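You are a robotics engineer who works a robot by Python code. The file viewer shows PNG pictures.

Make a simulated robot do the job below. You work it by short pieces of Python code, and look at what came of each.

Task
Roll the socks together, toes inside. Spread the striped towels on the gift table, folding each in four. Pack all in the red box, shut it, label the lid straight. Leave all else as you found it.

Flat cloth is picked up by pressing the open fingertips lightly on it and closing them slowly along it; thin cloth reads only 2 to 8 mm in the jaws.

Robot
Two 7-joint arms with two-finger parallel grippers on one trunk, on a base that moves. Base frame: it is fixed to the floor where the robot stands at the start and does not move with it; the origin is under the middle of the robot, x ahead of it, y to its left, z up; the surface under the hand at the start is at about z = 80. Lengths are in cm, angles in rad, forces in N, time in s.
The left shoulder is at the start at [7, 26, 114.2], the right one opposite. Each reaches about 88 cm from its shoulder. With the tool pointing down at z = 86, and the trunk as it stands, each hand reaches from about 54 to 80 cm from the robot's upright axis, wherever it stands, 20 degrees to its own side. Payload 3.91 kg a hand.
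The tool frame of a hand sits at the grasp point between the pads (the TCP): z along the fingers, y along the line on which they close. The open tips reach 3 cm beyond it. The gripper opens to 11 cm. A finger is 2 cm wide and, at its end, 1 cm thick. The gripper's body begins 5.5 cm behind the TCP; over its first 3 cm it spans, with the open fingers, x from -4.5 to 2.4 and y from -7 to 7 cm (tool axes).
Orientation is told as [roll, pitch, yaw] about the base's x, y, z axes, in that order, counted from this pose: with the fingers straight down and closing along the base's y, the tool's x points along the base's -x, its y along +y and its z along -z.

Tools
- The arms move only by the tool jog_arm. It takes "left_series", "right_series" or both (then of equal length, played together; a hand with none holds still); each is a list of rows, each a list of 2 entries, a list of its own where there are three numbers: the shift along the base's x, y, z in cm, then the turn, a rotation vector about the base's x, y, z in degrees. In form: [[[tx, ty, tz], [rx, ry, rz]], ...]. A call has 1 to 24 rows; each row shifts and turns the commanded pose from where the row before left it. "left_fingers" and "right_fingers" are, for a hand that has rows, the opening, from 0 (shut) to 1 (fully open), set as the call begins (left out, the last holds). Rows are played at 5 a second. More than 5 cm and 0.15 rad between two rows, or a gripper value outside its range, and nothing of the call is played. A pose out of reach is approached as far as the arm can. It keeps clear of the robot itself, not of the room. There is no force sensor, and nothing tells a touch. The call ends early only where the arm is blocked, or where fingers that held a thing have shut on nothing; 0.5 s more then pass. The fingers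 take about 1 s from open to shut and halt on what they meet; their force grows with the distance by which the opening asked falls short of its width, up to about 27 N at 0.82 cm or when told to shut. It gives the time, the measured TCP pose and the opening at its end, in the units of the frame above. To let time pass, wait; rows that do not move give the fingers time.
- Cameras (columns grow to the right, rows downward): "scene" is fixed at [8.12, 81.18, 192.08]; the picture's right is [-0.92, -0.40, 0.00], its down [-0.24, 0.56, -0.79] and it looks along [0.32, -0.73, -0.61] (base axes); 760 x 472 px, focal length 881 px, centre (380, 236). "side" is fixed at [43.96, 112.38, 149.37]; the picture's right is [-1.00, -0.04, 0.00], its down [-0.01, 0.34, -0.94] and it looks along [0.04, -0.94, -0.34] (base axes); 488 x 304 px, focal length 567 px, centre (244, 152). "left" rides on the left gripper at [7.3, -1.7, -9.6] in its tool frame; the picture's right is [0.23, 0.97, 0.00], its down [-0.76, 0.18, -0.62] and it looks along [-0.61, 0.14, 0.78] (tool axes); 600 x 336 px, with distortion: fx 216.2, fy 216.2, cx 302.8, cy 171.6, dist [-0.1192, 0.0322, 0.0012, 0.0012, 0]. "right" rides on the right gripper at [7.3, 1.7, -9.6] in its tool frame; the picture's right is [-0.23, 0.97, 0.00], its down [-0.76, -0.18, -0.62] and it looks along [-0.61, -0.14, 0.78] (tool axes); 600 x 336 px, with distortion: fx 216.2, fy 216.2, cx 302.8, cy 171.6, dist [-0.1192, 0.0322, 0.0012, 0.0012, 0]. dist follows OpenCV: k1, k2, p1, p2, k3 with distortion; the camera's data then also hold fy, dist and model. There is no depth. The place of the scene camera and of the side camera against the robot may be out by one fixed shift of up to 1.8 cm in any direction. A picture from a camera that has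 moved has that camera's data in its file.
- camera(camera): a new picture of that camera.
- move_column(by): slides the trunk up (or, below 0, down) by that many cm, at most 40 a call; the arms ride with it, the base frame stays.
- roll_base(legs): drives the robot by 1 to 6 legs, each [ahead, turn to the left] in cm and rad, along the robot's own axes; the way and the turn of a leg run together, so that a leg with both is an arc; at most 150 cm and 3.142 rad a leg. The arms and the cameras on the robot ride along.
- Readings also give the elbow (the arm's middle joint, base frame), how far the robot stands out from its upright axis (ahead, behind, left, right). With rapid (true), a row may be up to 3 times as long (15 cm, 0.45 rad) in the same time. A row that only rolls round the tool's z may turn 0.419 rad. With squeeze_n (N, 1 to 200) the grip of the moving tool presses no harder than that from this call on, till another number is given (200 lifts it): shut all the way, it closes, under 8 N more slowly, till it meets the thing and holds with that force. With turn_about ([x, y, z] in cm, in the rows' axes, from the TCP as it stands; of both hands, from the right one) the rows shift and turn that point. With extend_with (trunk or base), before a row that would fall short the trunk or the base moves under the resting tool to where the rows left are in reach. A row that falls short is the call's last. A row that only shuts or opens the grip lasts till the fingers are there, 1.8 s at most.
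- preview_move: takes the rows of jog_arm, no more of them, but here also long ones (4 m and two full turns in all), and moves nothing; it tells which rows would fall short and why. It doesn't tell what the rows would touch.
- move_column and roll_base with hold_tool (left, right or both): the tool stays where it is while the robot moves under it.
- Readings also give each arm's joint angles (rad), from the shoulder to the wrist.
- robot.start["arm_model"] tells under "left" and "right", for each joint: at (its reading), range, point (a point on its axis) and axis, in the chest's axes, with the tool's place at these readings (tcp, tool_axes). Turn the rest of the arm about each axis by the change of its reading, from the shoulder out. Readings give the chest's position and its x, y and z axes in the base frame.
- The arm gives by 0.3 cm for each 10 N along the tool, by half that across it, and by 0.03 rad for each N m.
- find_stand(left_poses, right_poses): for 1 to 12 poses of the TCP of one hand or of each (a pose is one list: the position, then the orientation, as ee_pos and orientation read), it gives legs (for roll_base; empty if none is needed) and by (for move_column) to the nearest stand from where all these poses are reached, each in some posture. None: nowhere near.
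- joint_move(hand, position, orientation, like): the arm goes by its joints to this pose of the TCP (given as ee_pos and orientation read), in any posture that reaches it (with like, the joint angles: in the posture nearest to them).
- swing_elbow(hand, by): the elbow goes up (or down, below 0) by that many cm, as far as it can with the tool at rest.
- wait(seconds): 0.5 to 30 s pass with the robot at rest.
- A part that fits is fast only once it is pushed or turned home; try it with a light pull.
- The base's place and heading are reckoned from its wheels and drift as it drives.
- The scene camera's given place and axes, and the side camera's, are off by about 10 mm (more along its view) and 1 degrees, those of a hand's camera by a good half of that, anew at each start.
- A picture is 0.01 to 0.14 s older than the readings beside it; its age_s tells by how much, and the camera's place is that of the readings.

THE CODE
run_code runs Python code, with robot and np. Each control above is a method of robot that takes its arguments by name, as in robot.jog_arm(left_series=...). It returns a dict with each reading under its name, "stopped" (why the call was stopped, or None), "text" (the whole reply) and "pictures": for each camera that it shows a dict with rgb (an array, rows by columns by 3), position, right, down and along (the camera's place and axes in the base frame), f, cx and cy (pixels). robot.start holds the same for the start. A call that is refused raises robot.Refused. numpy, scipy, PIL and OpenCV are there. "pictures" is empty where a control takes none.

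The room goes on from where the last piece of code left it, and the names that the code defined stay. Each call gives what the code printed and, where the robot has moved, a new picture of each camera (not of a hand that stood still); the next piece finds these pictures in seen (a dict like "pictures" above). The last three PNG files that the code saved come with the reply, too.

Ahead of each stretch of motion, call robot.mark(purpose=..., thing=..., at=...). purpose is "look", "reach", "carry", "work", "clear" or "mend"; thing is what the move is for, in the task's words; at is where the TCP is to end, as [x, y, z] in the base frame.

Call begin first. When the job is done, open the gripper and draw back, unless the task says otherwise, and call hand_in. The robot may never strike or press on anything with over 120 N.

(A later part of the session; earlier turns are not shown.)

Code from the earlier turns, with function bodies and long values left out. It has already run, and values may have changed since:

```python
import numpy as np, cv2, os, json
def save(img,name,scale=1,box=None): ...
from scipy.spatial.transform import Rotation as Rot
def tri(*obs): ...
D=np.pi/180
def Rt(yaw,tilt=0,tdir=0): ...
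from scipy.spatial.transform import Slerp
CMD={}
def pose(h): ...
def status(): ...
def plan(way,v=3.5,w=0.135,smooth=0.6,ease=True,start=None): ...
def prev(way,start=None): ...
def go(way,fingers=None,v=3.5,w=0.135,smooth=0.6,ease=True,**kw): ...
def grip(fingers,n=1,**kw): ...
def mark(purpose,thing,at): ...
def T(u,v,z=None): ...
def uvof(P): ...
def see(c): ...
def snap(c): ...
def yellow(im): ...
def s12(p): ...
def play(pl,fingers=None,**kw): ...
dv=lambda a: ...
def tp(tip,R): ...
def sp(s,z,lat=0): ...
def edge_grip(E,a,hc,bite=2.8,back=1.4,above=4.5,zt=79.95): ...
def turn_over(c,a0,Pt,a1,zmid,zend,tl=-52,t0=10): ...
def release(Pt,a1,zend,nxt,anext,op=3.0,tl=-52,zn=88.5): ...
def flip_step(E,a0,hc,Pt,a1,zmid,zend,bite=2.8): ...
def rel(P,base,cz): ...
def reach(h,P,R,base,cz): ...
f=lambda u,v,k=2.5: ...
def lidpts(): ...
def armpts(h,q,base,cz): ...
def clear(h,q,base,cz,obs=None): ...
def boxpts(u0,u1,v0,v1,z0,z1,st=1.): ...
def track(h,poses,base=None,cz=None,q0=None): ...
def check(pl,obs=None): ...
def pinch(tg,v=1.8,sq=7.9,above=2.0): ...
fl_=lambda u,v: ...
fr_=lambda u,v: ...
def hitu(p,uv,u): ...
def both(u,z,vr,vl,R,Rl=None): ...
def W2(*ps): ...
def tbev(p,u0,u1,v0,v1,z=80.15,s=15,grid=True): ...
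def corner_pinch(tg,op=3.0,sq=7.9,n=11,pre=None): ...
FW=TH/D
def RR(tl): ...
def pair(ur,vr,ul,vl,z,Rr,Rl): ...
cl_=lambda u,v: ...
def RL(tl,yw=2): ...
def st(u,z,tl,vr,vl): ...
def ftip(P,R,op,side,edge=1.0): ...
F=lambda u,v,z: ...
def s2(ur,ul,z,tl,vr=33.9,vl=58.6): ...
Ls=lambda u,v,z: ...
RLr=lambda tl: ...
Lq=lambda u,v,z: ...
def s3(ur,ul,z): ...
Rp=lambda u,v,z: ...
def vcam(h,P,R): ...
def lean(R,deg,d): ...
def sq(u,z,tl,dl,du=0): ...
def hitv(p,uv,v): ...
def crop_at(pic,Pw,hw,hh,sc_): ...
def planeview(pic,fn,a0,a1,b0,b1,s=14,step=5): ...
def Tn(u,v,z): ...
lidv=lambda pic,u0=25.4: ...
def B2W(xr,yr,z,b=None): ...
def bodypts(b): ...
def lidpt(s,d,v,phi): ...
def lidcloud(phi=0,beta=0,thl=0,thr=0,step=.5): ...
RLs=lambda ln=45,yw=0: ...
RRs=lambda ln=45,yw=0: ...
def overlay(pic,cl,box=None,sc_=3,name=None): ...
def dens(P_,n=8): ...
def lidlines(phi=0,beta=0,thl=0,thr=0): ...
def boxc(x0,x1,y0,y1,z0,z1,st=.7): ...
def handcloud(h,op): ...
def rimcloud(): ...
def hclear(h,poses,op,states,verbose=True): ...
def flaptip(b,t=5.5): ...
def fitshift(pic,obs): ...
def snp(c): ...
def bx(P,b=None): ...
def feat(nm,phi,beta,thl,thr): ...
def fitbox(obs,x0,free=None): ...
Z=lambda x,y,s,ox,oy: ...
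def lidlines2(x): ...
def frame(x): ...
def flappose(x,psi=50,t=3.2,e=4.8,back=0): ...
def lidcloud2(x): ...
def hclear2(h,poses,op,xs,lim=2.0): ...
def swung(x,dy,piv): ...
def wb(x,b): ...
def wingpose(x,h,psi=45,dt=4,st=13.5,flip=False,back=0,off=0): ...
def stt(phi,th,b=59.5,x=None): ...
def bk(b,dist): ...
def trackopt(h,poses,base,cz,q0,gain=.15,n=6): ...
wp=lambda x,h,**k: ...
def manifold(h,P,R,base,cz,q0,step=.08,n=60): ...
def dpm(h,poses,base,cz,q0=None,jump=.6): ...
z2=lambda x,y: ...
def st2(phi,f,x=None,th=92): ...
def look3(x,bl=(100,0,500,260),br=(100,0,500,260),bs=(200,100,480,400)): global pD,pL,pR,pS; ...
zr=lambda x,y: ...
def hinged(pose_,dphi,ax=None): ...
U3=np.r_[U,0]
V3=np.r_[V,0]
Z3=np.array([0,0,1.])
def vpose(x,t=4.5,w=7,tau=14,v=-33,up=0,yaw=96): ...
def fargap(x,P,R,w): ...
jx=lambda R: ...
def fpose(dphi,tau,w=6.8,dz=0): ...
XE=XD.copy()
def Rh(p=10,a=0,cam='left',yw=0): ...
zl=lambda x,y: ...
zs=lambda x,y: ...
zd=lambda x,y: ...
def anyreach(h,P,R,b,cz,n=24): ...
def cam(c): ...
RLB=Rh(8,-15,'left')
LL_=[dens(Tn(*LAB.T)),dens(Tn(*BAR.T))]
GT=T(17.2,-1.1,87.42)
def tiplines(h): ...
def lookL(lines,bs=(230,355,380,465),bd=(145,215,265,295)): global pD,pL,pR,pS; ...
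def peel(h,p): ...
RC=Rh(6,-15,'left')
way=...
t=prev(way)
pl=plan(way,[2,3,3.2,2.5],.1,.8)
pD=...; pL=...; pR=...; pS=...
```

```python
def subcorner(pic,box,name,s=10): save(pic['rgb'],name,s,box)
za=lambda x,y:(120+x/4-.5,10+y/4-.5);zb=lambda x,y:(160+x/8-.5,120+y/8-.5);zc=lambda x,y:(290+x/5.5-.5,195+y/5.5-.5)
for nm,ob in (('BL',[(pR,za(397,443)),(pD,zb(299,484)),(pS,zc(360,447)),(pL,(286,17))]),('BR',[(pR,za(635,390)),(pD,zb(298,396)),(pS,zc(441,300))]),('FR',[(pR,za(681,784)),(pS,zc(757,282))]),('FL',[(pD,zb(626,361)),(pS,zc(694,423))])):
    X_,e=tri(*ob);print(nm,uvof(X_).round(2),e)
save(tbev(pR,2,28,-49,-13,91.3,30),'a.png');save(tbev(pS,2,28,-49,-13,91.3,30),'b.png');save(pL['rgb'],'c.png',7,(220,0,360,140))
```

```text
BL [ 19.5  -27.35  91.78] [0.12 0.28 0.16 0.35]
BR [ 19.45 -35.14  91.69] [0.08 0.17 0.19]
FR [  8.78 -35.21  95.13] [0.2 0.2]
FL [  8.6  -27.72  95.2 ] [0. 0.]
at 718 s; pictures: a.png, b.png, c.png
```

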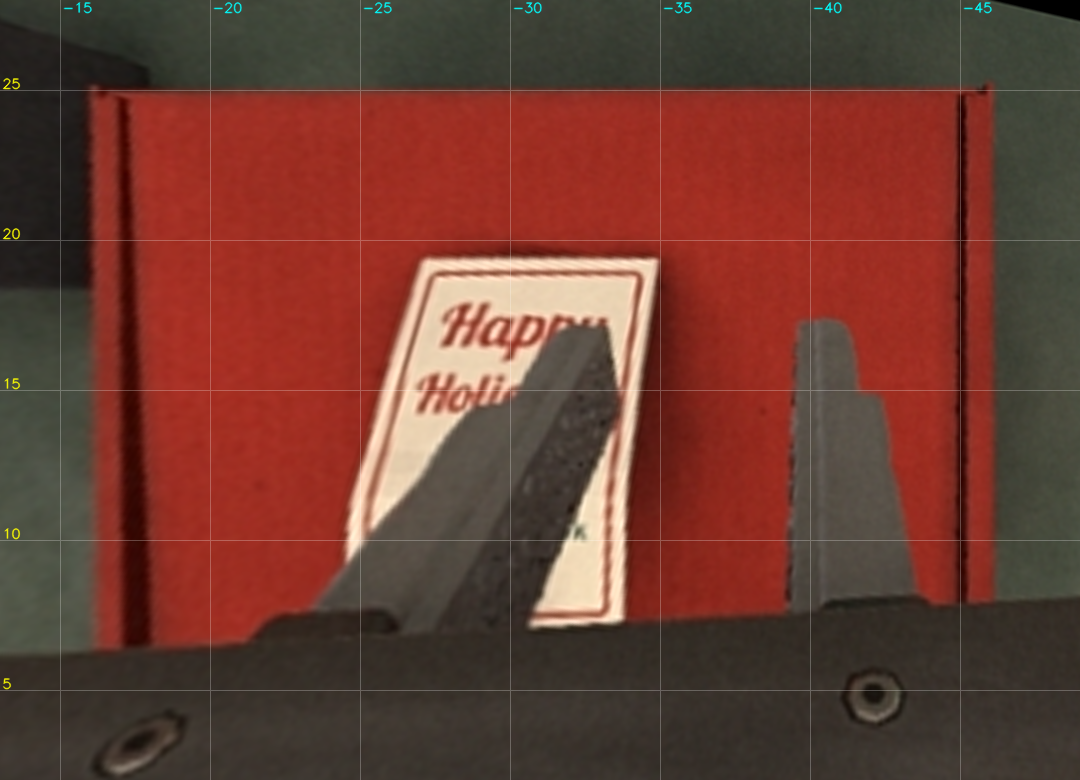

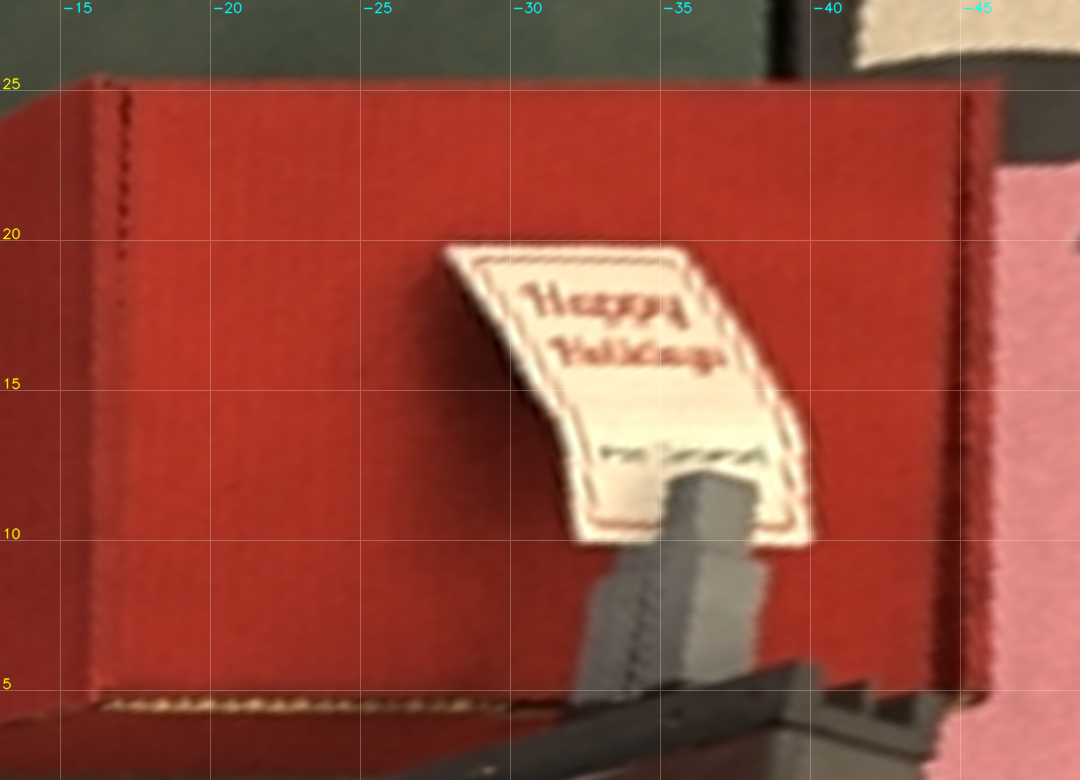

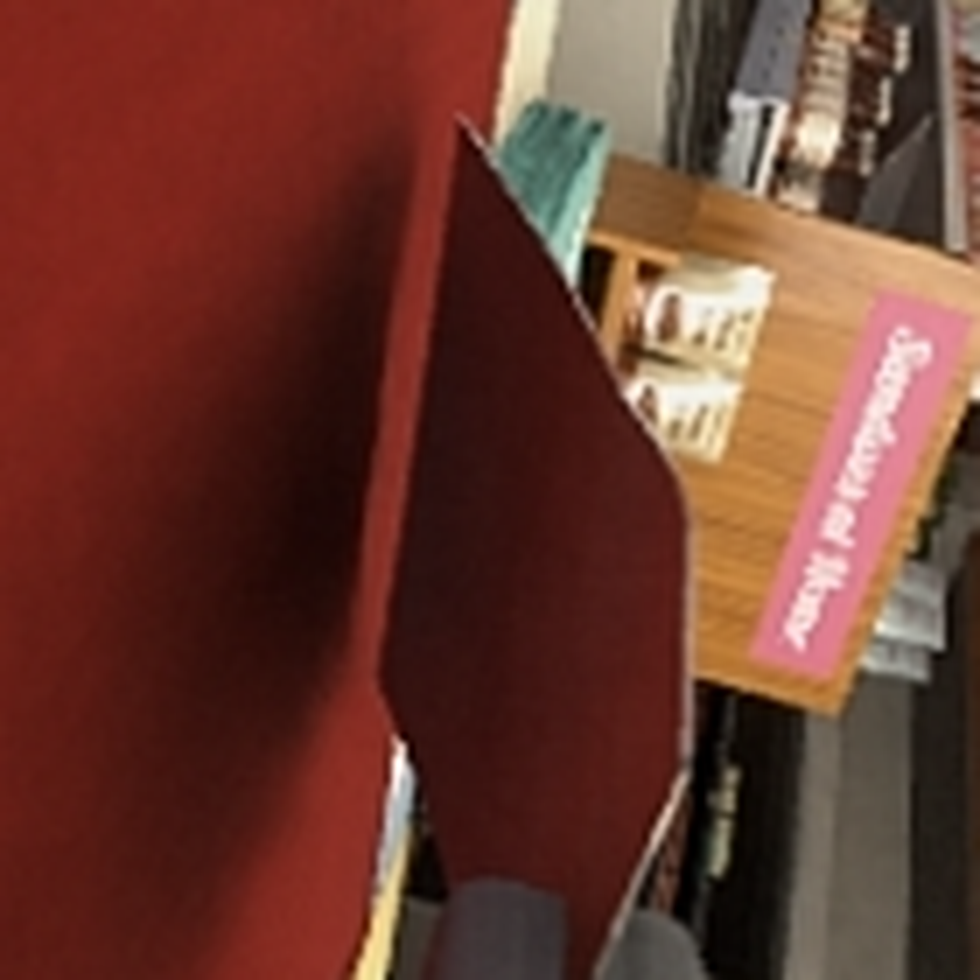

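```python
lv=-31.28
lay=[tp(T(11.9,lv,95.1),RC),tp(T(12.0,lv,94.62),RC),tp(T(11.57,lv,93.75),Rh(10,-15,'left')),tp(T(11.34,lv,92.95),Rh(14,-15,'left')),tp(T(11.24,lv,92.17),Rh(18,-15,'left'))]
RP=Rt(186,24,FW)
def dab(u,z,R=RP,v=-31.15): return tp(T(u,v,z),R)
PR0,RR0=CMD['right'];g=dab(19.2,94.2)
sl_=Slerp([0,1],Rot.from_matrix([RR0,g[1]]))
rw=[(PR0+(g[0]-PR0)*np.array([f,f,f**1.6]),sl_(f).as_matrix()) for f in (.15,.35,.6,.82,1)]
way={'left':lay,'right':rw}
t=prev(way)
hclear2('left',lay,.1,XE,1.5)
if 'every row' in t:
    r=go(way,fingers={'left':0,'right':3.5},v=1.6,w=.06,smooth=.3);status()
    print('left tip',uvof(pose('left')[0]+3*pose('left')[1][:,2]).round(2))
    def lookB():
        global pL,pR,pS,pD
        pL=snp('left');pS=snp('scene');pD=snp('side');pR=snp('right')
        save(np.hstack([tbev(pR,2,28,-42,-20,91.2,28),tbev(pS,2,28,-42,-20,91.2,28)]),'a.png');save(pD['rgb'],'b.png',9,(165,135,285,215));save(pL['rgb'],'c.png',5,(180,0,400,200))
    lookB()
```

```text
preview: every row is in reach
left {'f+/lid': (1.0, 4), 'f-/lid': (0.2, 4), 'f-/flap': (1.3, 4), 'f-/box': (1.1, 4), 'body/lid': (1.1, 1), 'body/flap': (1.0, 1), 'body/box': (0.7, 1)}
t 720.5 stopped None base [-8.31, -35.32, 0.098] chest [-8.4, -35.26, 137.58]
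  left [48.75, -29.66, 93.21] yaw/tilt/dir [-95.4, 72.9, -10.0] grip 0.03 q [0.69, 0.19, -1.76, 1.39, 0.94, -0.76, -0.72]
  right [58.24, -29.09, 96.95] yaw/tilt/dir [-173.3, 24.1, 7.0] grip 3.51 q [1.45, -0.15, -2.09, 0.89, -0.91, -0.17, -0.46]
left tip [ 11.17 -31.47  92.33]
at 721 s; pictures: scene, right, left, side, a.png, b.png, c.png
```

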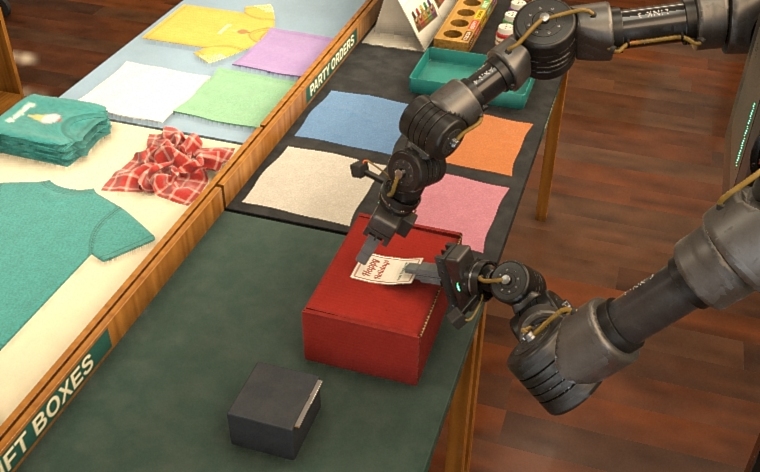

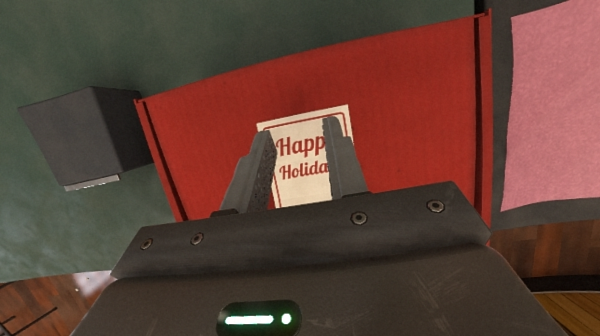

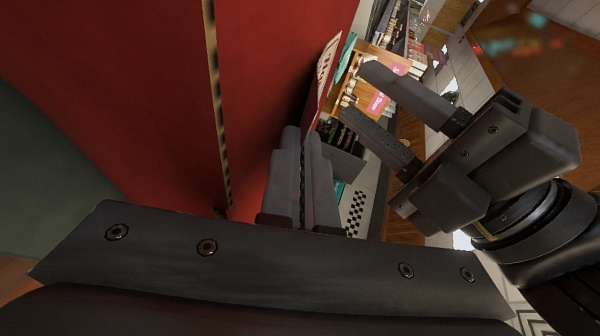

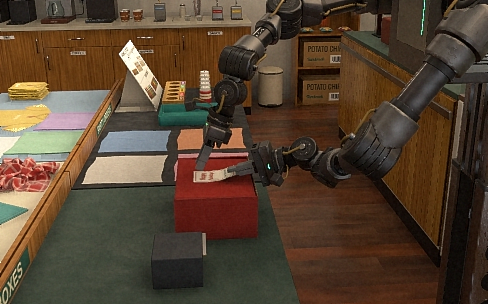

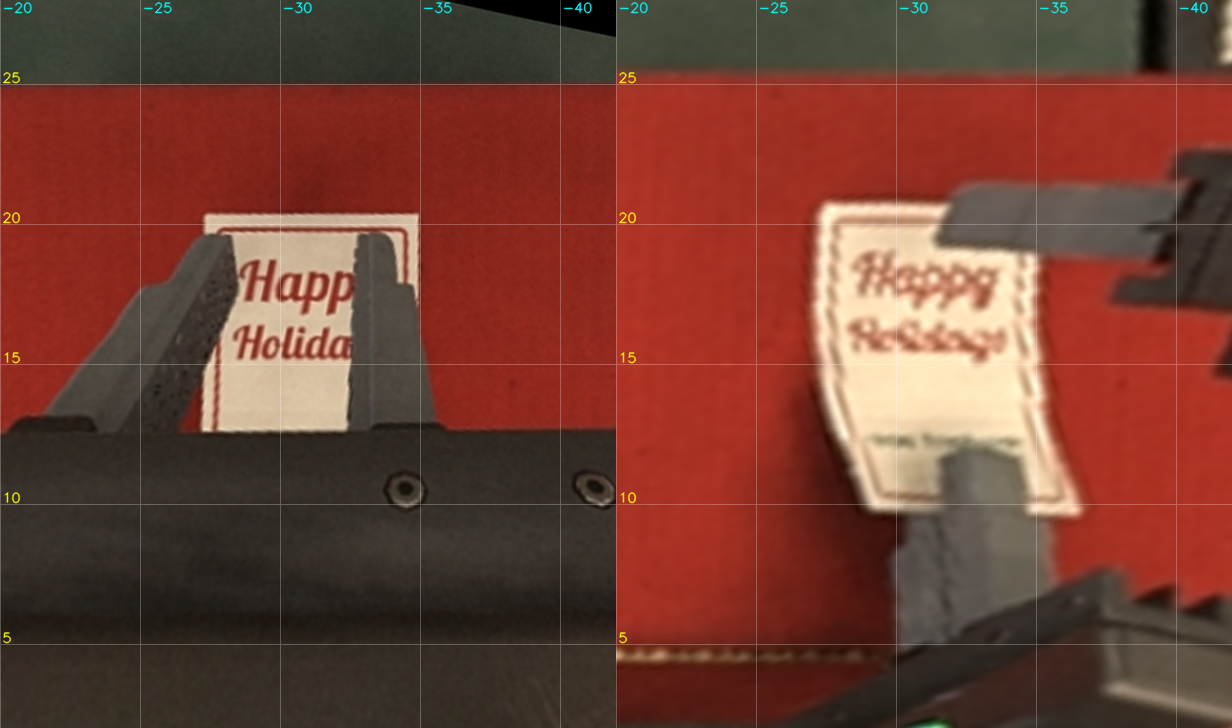

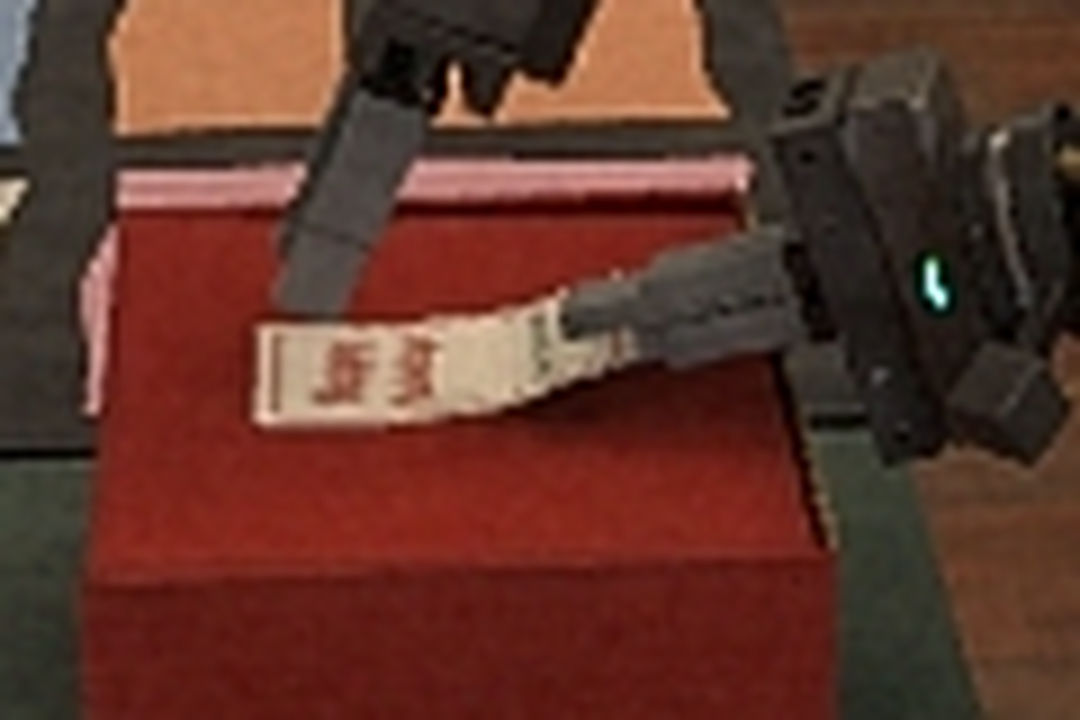

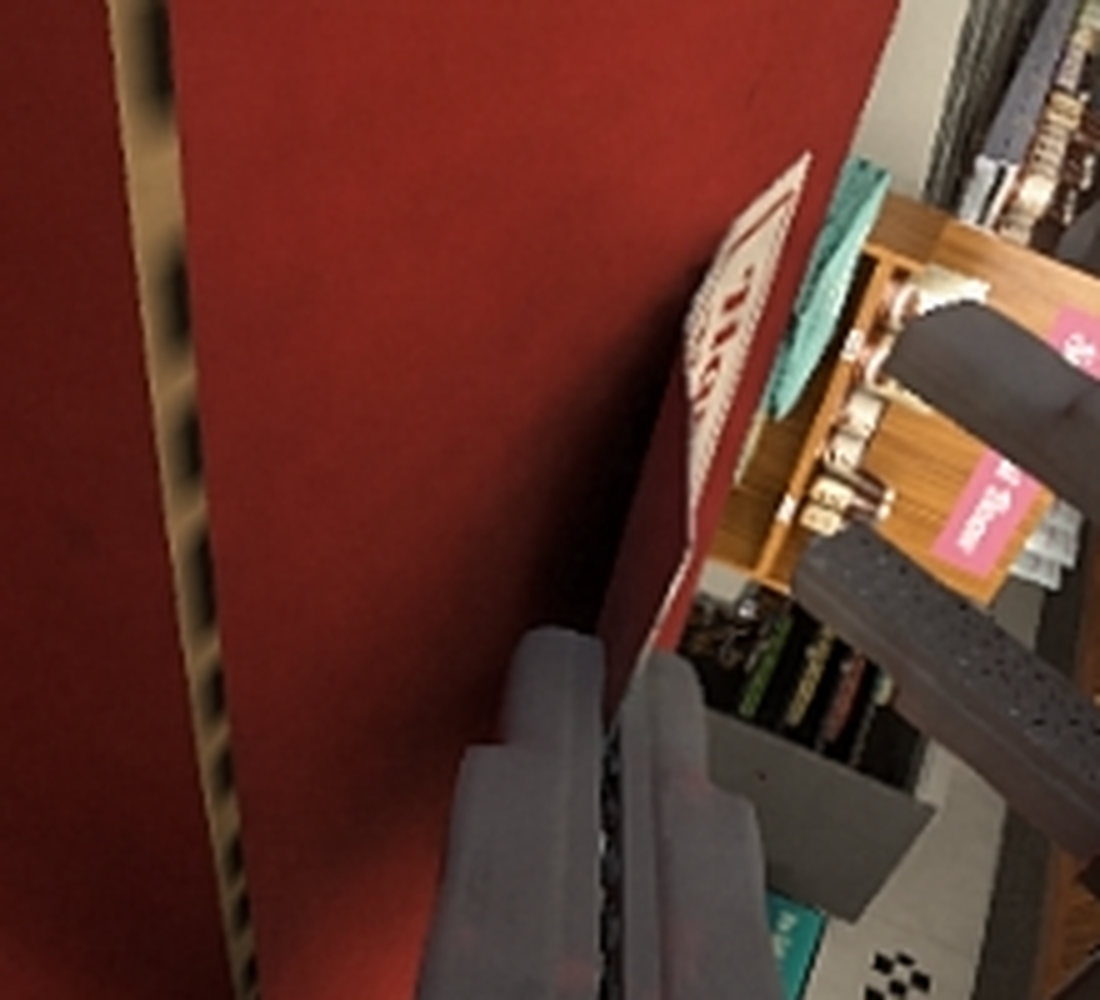

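```python
g=dab(19.3,91.33);mark('work','label',g[0])
r=play({'right':[CMD['right'],dab(19.3,92.8),dab(19.3,91.85),g,g]},{'right':3.5})
def give(h): return (uvof(pose(h)[0])-uvof(CMD[h][0])).round(2)
print('give right',give('right'),'left',give('left'))
lookB()
```

```text
give right [-0.1   0.14  0.42] left [-0.09 -0.19  0.2 ]
at 721 s; pictures: scene, right, side, a.png, b.png, c.png
```

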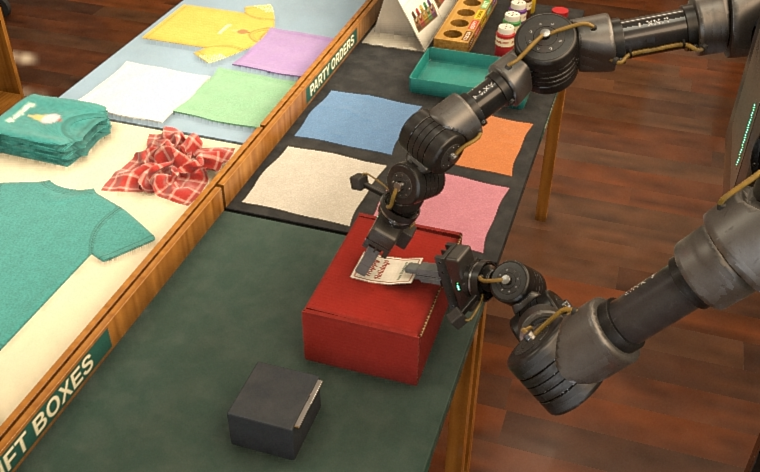

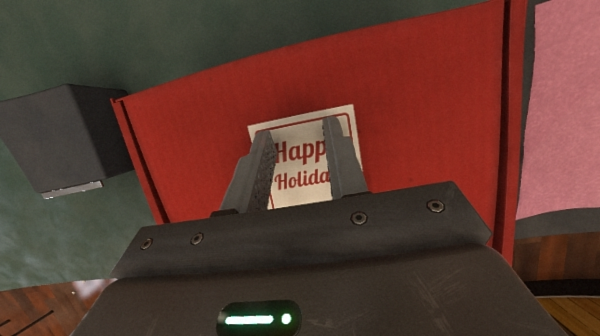

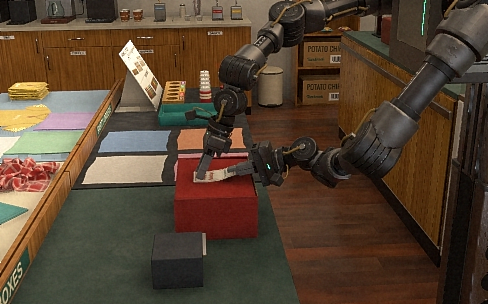

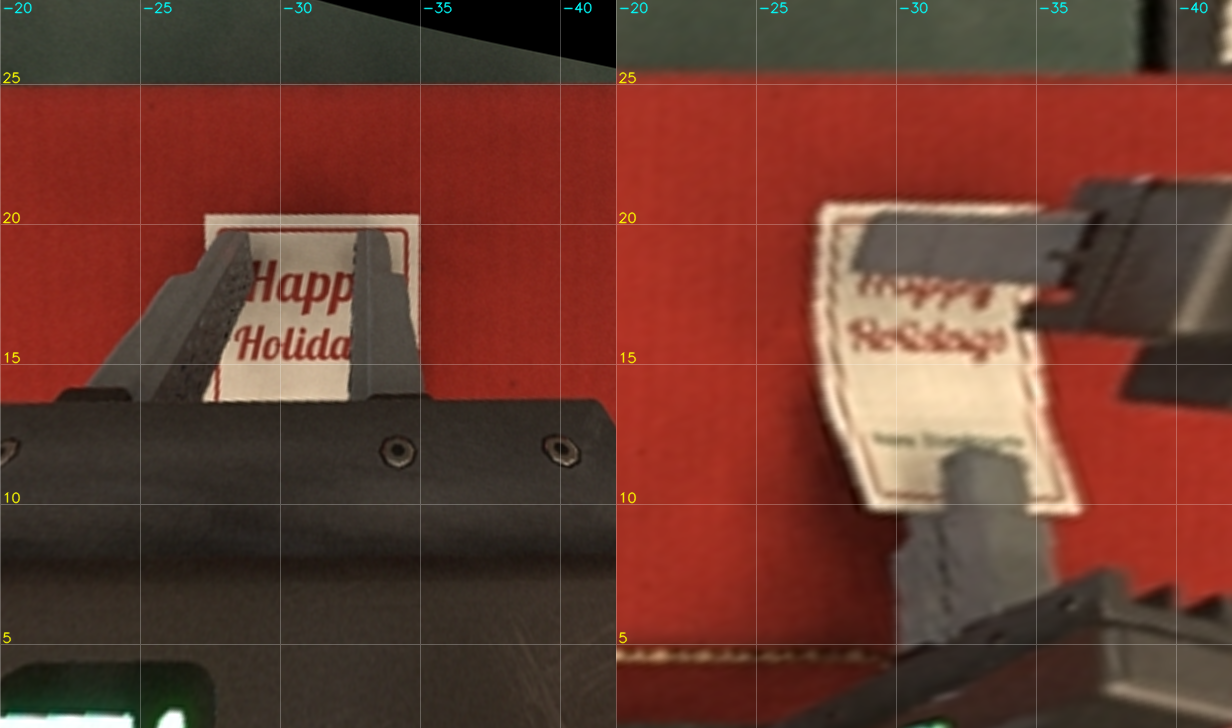

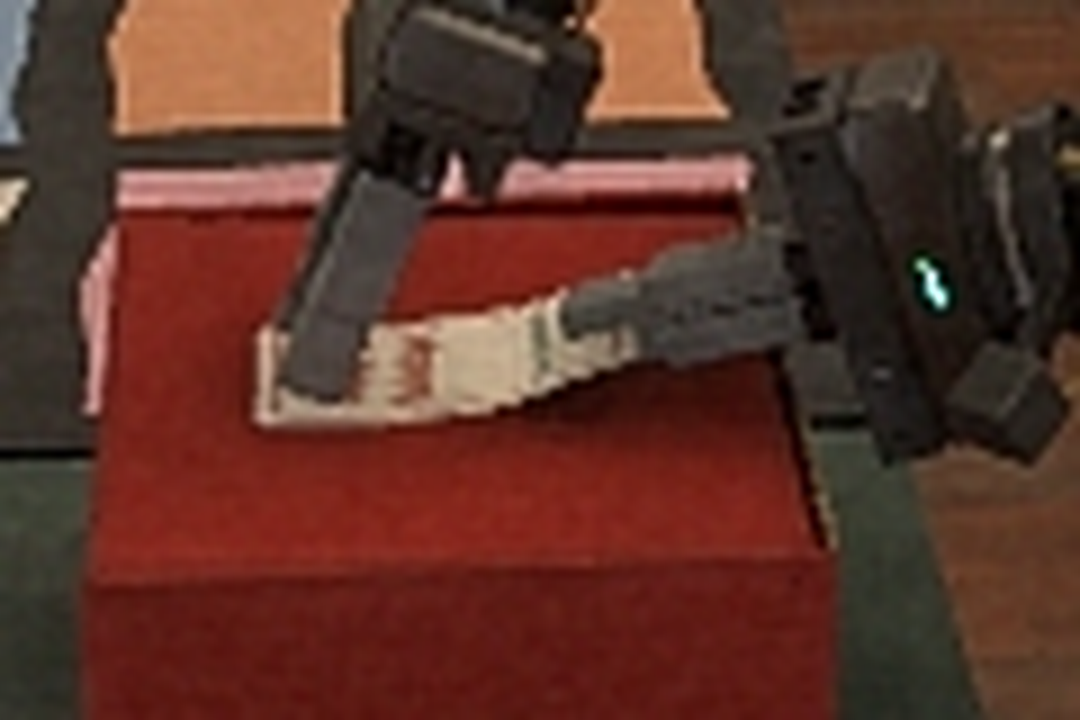

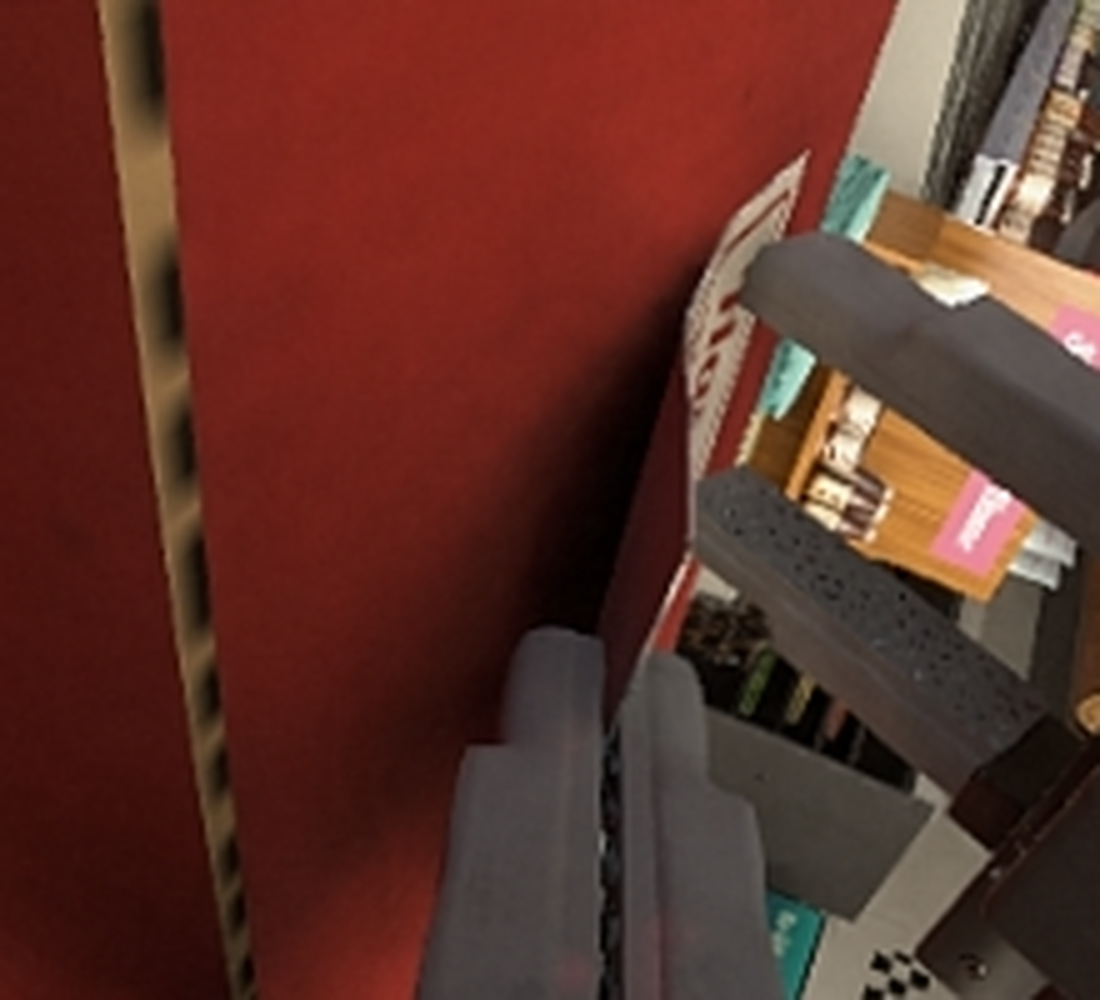

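```python
P,R=CMD['left'];nup=R[:,1]*np.sign(R[2,1]);P1=P+.45*nup
lw=[(P1-2*R[:,2],R),(P1-4.5*R[:,2],R),(P1-9*R[:,2]+2.5*Z3+3*V3,Rh(24,-22,'left'))]
t=prev({'left':[(P1,R)]+lw})
hclear2('left',[(P1,R)]+lw,1.3,XE,1.5)
if 'every row' in t:
    mark('clear','label',lw[-1][0])
    pl=plan({'left':lw},[1.5,2,2.5],.1,.4,start={'left':(P1,R)})['left']
    r=play({'left':[(P,R),(P1,R)]+pl},{'left':1.3},squeeze_n=200);status()
    print('give right',give('right'))
    lookB()
```

```text
preview: every row is in reach
left {'f-/lid': (0.1, 0), 'f-/flap': (1.2, 1), 'f-/box': (1.0, 1)}
t 724.3 stopped None base [-8.31, -35.32, 0.098] chest [-8.58, -35.23, 137.57]
  left [40.1, -25.16, 98.75] yaw/tilt/dir [-98.7, 68.2, -18.0] grip 1.33 q [0.73, 0.44, -1.86, 1.93, 1.08, -0.87, -0.9]
  right [58.21, -28.98, 94.48] yaw/tilt/dir [-173.4, 24.3, 7.0] grip 3.48 q [1.39, -0.18, -2.12, 0.8, -0.87, -0.16, -0.5]
give right [-0.19  0.14  0.41]
at 724 s; pictures: scene, left, side, a.png, b.png, c.png
```

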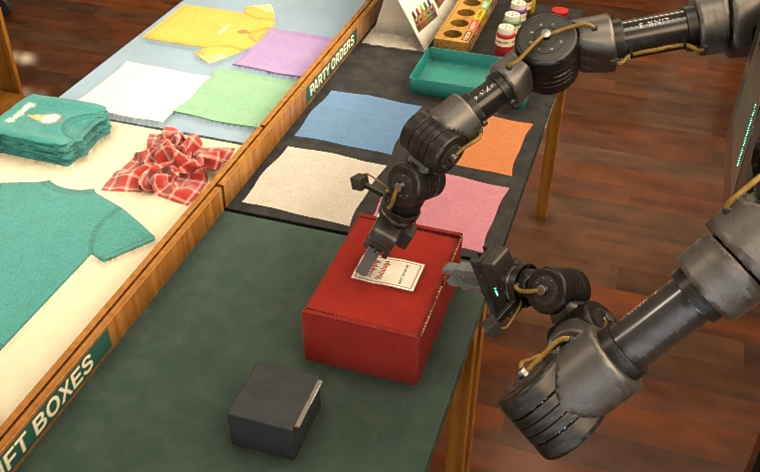

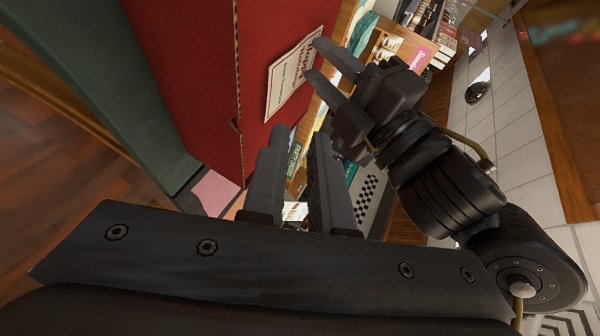

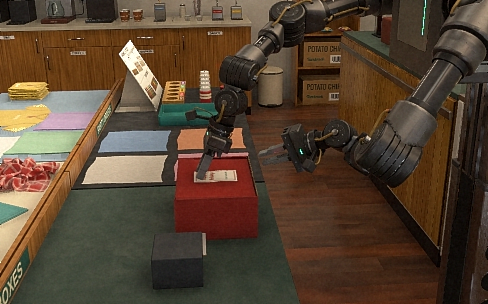

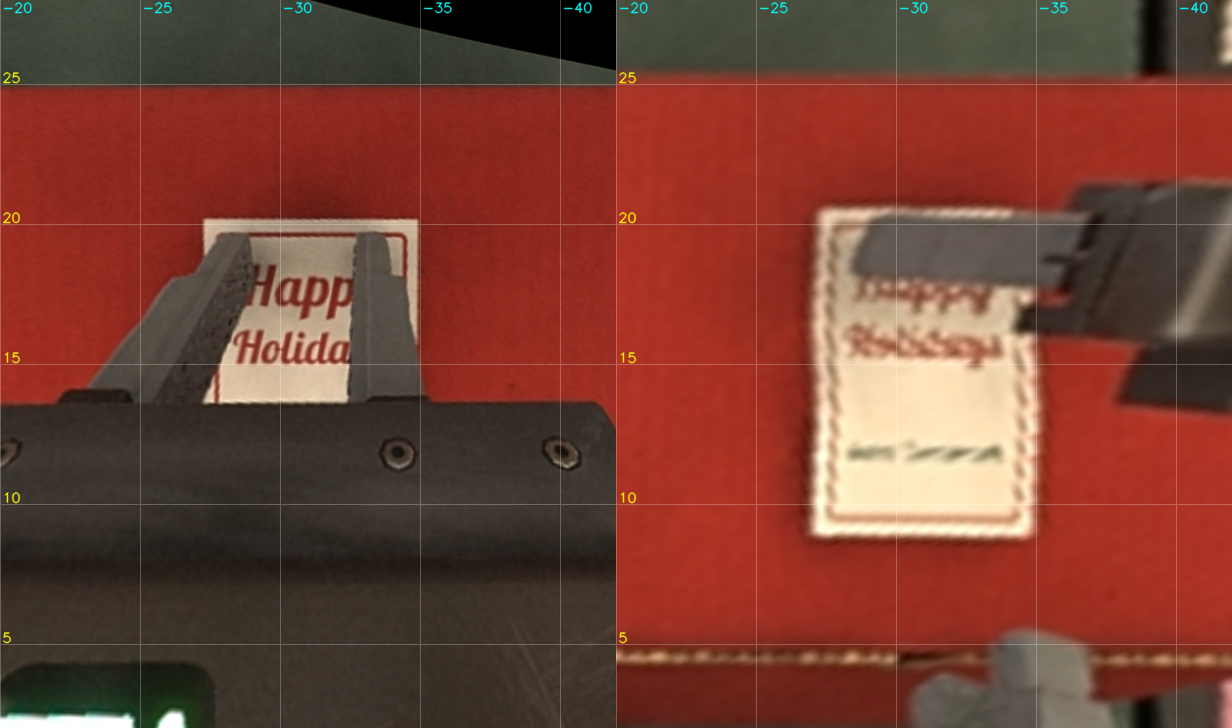

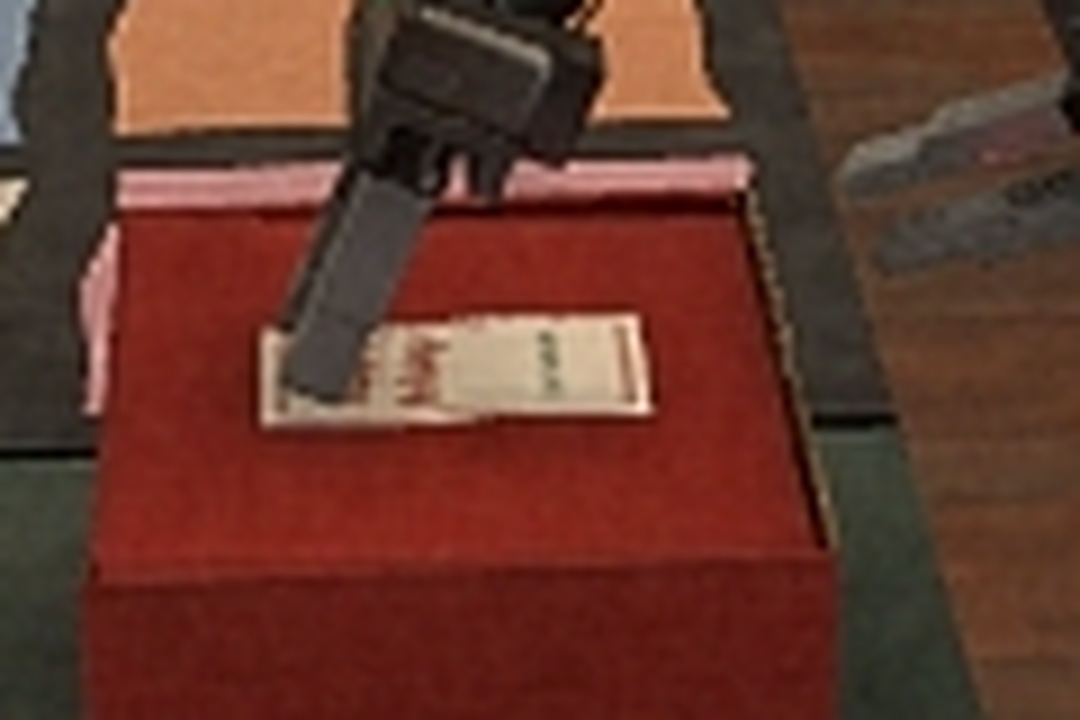

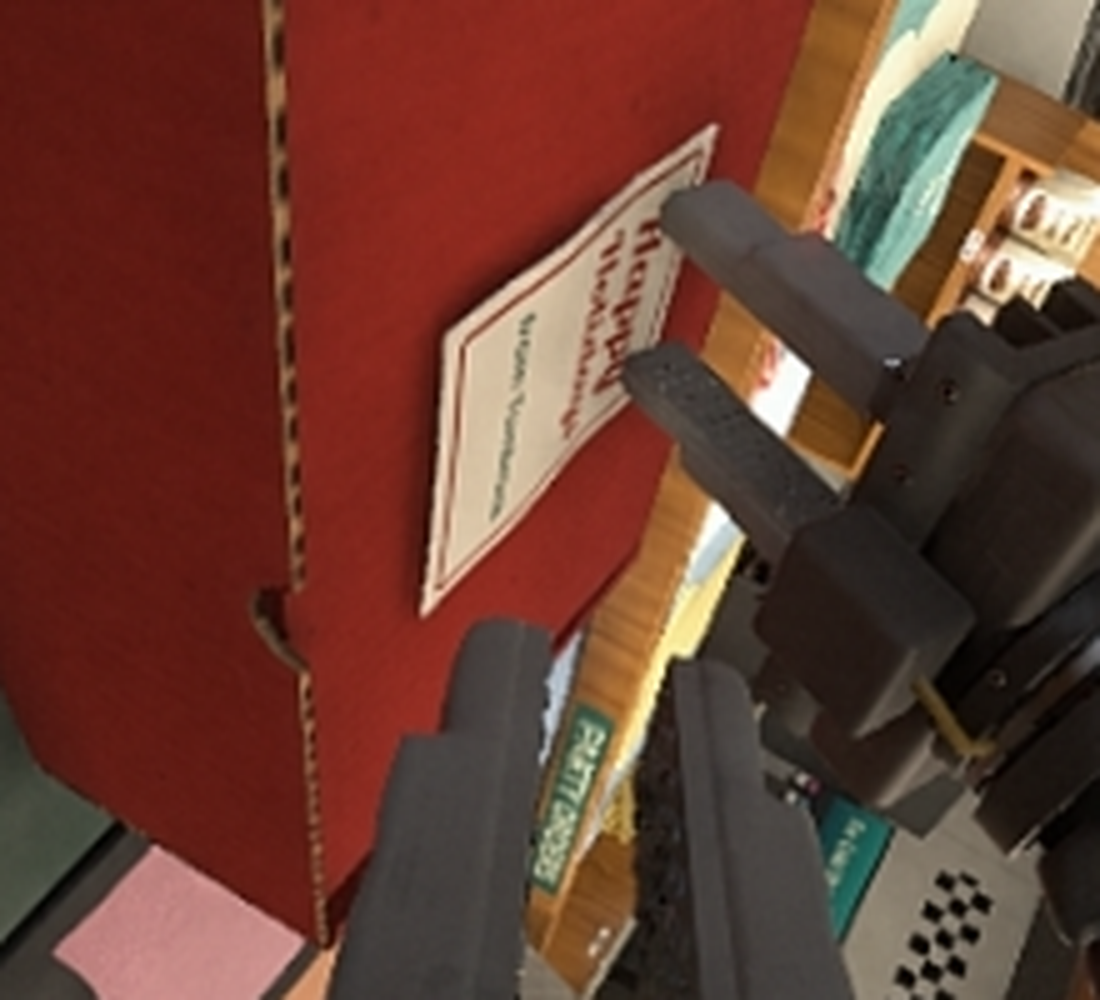

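```python
ztop=lambda u:91.0+(u-9.5)*.33/8.8
def edge(u,dz,tl): return tp(T(u+np.cos(tl*D),-31.15,ztop(u)+np.sin(tl*D)+dz),Rt(186,tl,FW))
def hop(u0,u1,t0,t1,dz=-.32): return [edge(u0-.15,.55,t0),edge((u0+u1)/2,1.0,(t0+t1)/2),edge(u1+.05,.5,t1),edge(u1,dz,t1),edge(u1,dz,t1)]
US=[18.35,16.2,14.1,12.0,9.8];TL=[24,22,19,16,13]
LR=(T(-3,-13,104),Rh(34,-25,'left'))
allr=sum([hop(US[i],US[i+1],TL[i],TL[i+1]) for i in range(4)],[])
Pl,Rl=CMD['left'];sl_=Slerp([0,1],Rot.from_matrix([Rl,LR[1]]))
lrows=[(Pl+(LR[0]-Pl)*f,sl_(f).as_matrix()) for f in (.12,.37,.65,.88,1)]
t=prev({'right':allr,'left':lrows+[LR]*15})
if 'every row' in t:
    mark('work','label',edge(US[-1],-.3,TL[-1])[0])
    r=play({'right':[CMD['right']]+hop(US[0],US[1],TL[0],TL[1]),'left':[CMD['left']]+lrows},{'right':3.5,'left':8});print(give('right'))
    r=play({'right':[CMD['right']]+hop(US[1],US[2],TL[1],TL[2])},{'right':3.5});print(give('right'))
    status();lookB();save(pL['rgb'],'c.png',4,(180,0,480,220))
```

```text
preview: every row is in reach
[-0.06  0.07  0.32]
[-0.06  0.07  0.33]
t 726.8 stopped None base [-8.31, -35.32, 0.098] chest [-8.5, -35.19, 137.62]
  left [35.55, -13.39, 104.04] yaw/tilt/dir [-97.9, 59.7, -23.0] grip 8.0 q [0.98, 0.89, -1.97, 2.3, 0.64, -0.89, -0.43]
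  right [54.36, -29.45, 94.34] yaw/tilt/dir [-173.4, 19.4, 7.0] grip 3.48 q [1.41, -0.13, -2.07, 0.97, -0.95, -0.18, -0.42]
at 727 s; pictures: scene, right, left, side, a.png, b.png, c.png
```

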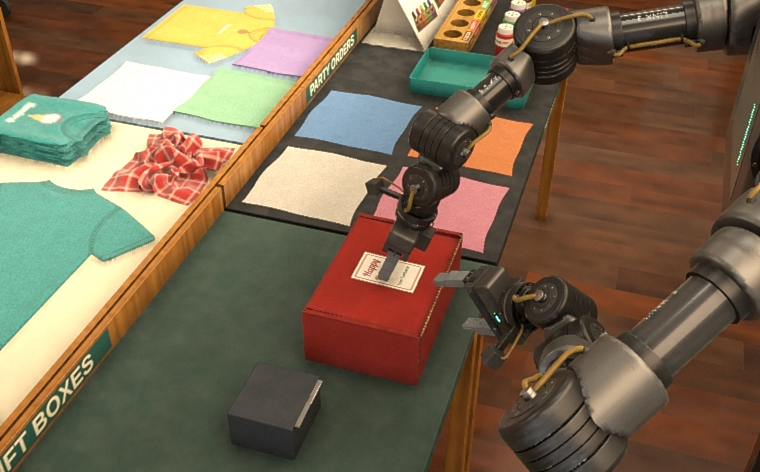

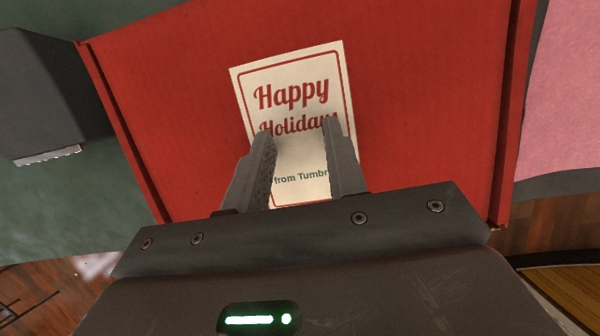

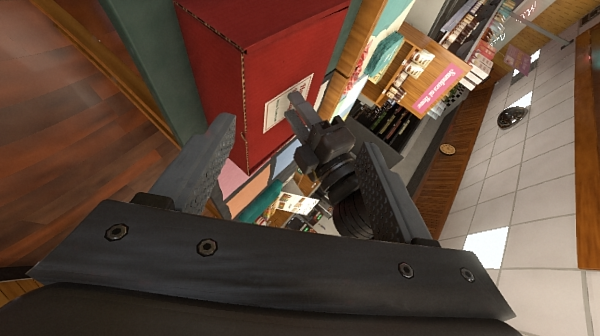

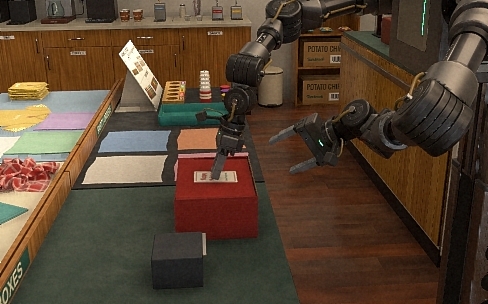

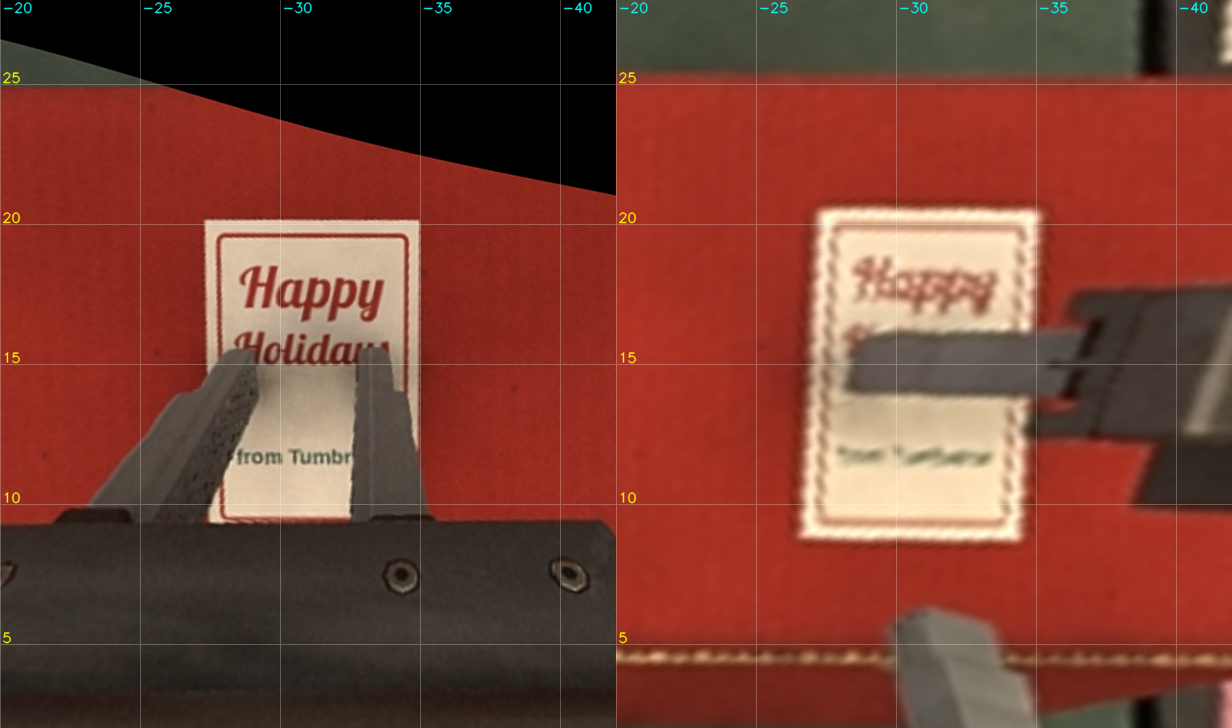

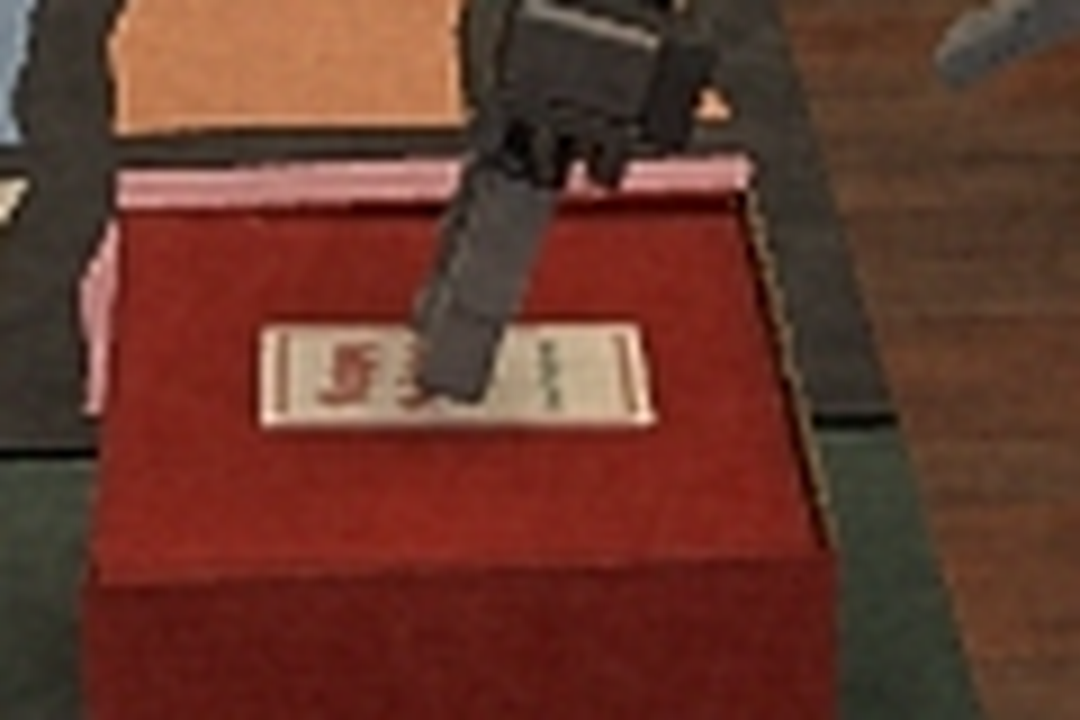

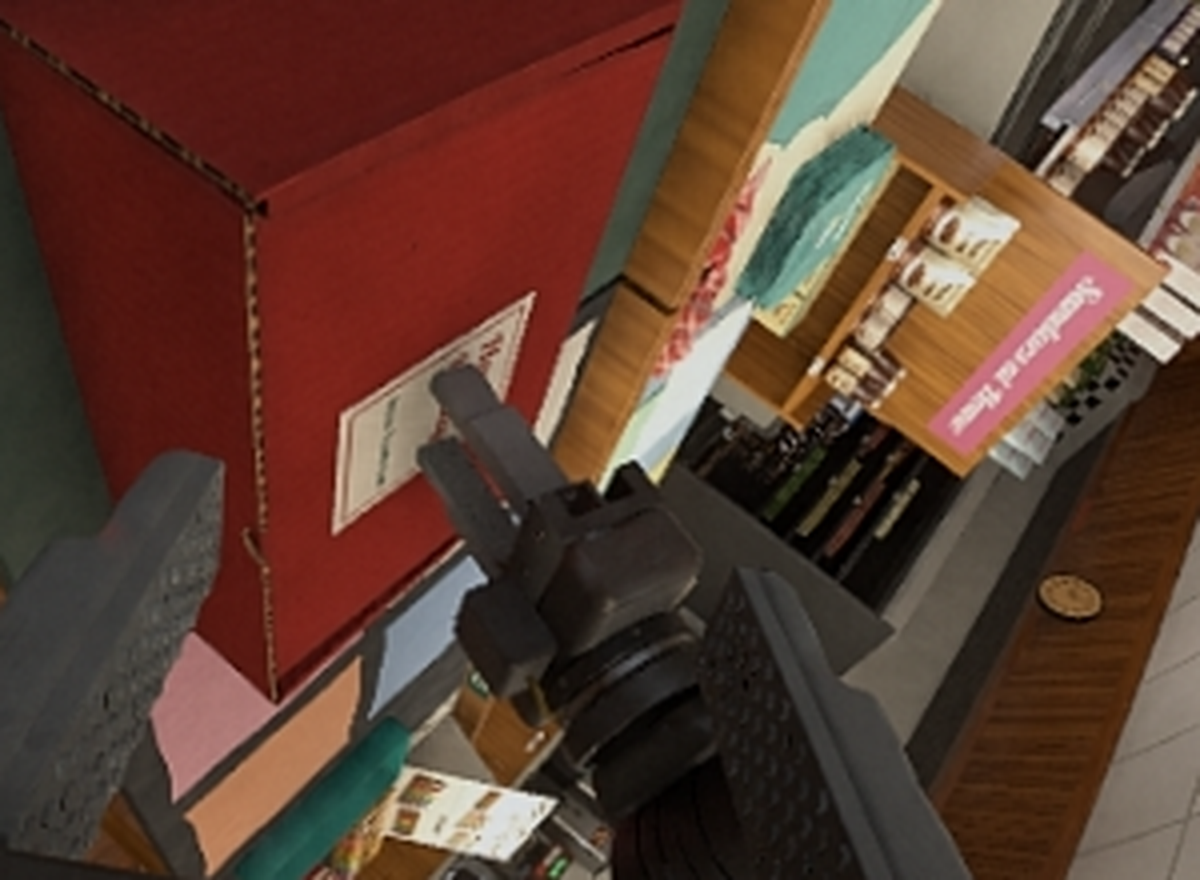

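```python
r=play({'right':[CMD['right']]+hop(14.1,11.8,19,16)},{'right':3.5});print(give('right'))
r=play({'right':[CMD['right']]+hop(11.8,9.5,16,13)},{'right':3.5});print(give('right'))
last=[edge(9.5,.7,13),edge(11.5,1.6,15),edge(14.5,1.9,19),edge(17.5,1.6,23),edge(19.3,.6,25),edge(19.4,-.3,25),edge(19.4,-.3,25)]
t=prev({'right':last})
if 'every row' in t:
    mark('work','label',last[-1][0])
    r=play({'right':[CMD['right']]+last},{'right':3.5});print(give('right'))
status();lookB();save(pL['rgb'],'c.png',4,(180,0,480,220))
```

```text
[-0.08  0.06  0.32]
[-0.08  0.04  0.32]
preview: every row is in reach
[-0.07  0.02  0.31]
t 730.8 stopped None base [-8.31, -35.32, 0.098] chest [-8.55, -35.23, 137.62]
  left [35.53, -13.38, 104.07] yaw/tilt/dir [-97.9, 59.7, -23.0] grip 8.0 q [0.98, 0.89, -1.97, 2.3, 0.64, -0.89, -0.43]
  right [59.3, -28.99, 94.52] yaw/tilt/dir [-173.2, 25.5, 7.0] grip 3.51 q [1.37, -0.19, -2.1, 0.74, -0.86, -0.17, -0.55]
at 731 s; pictures: scene, right, side, a.png, b.png, c.png
```

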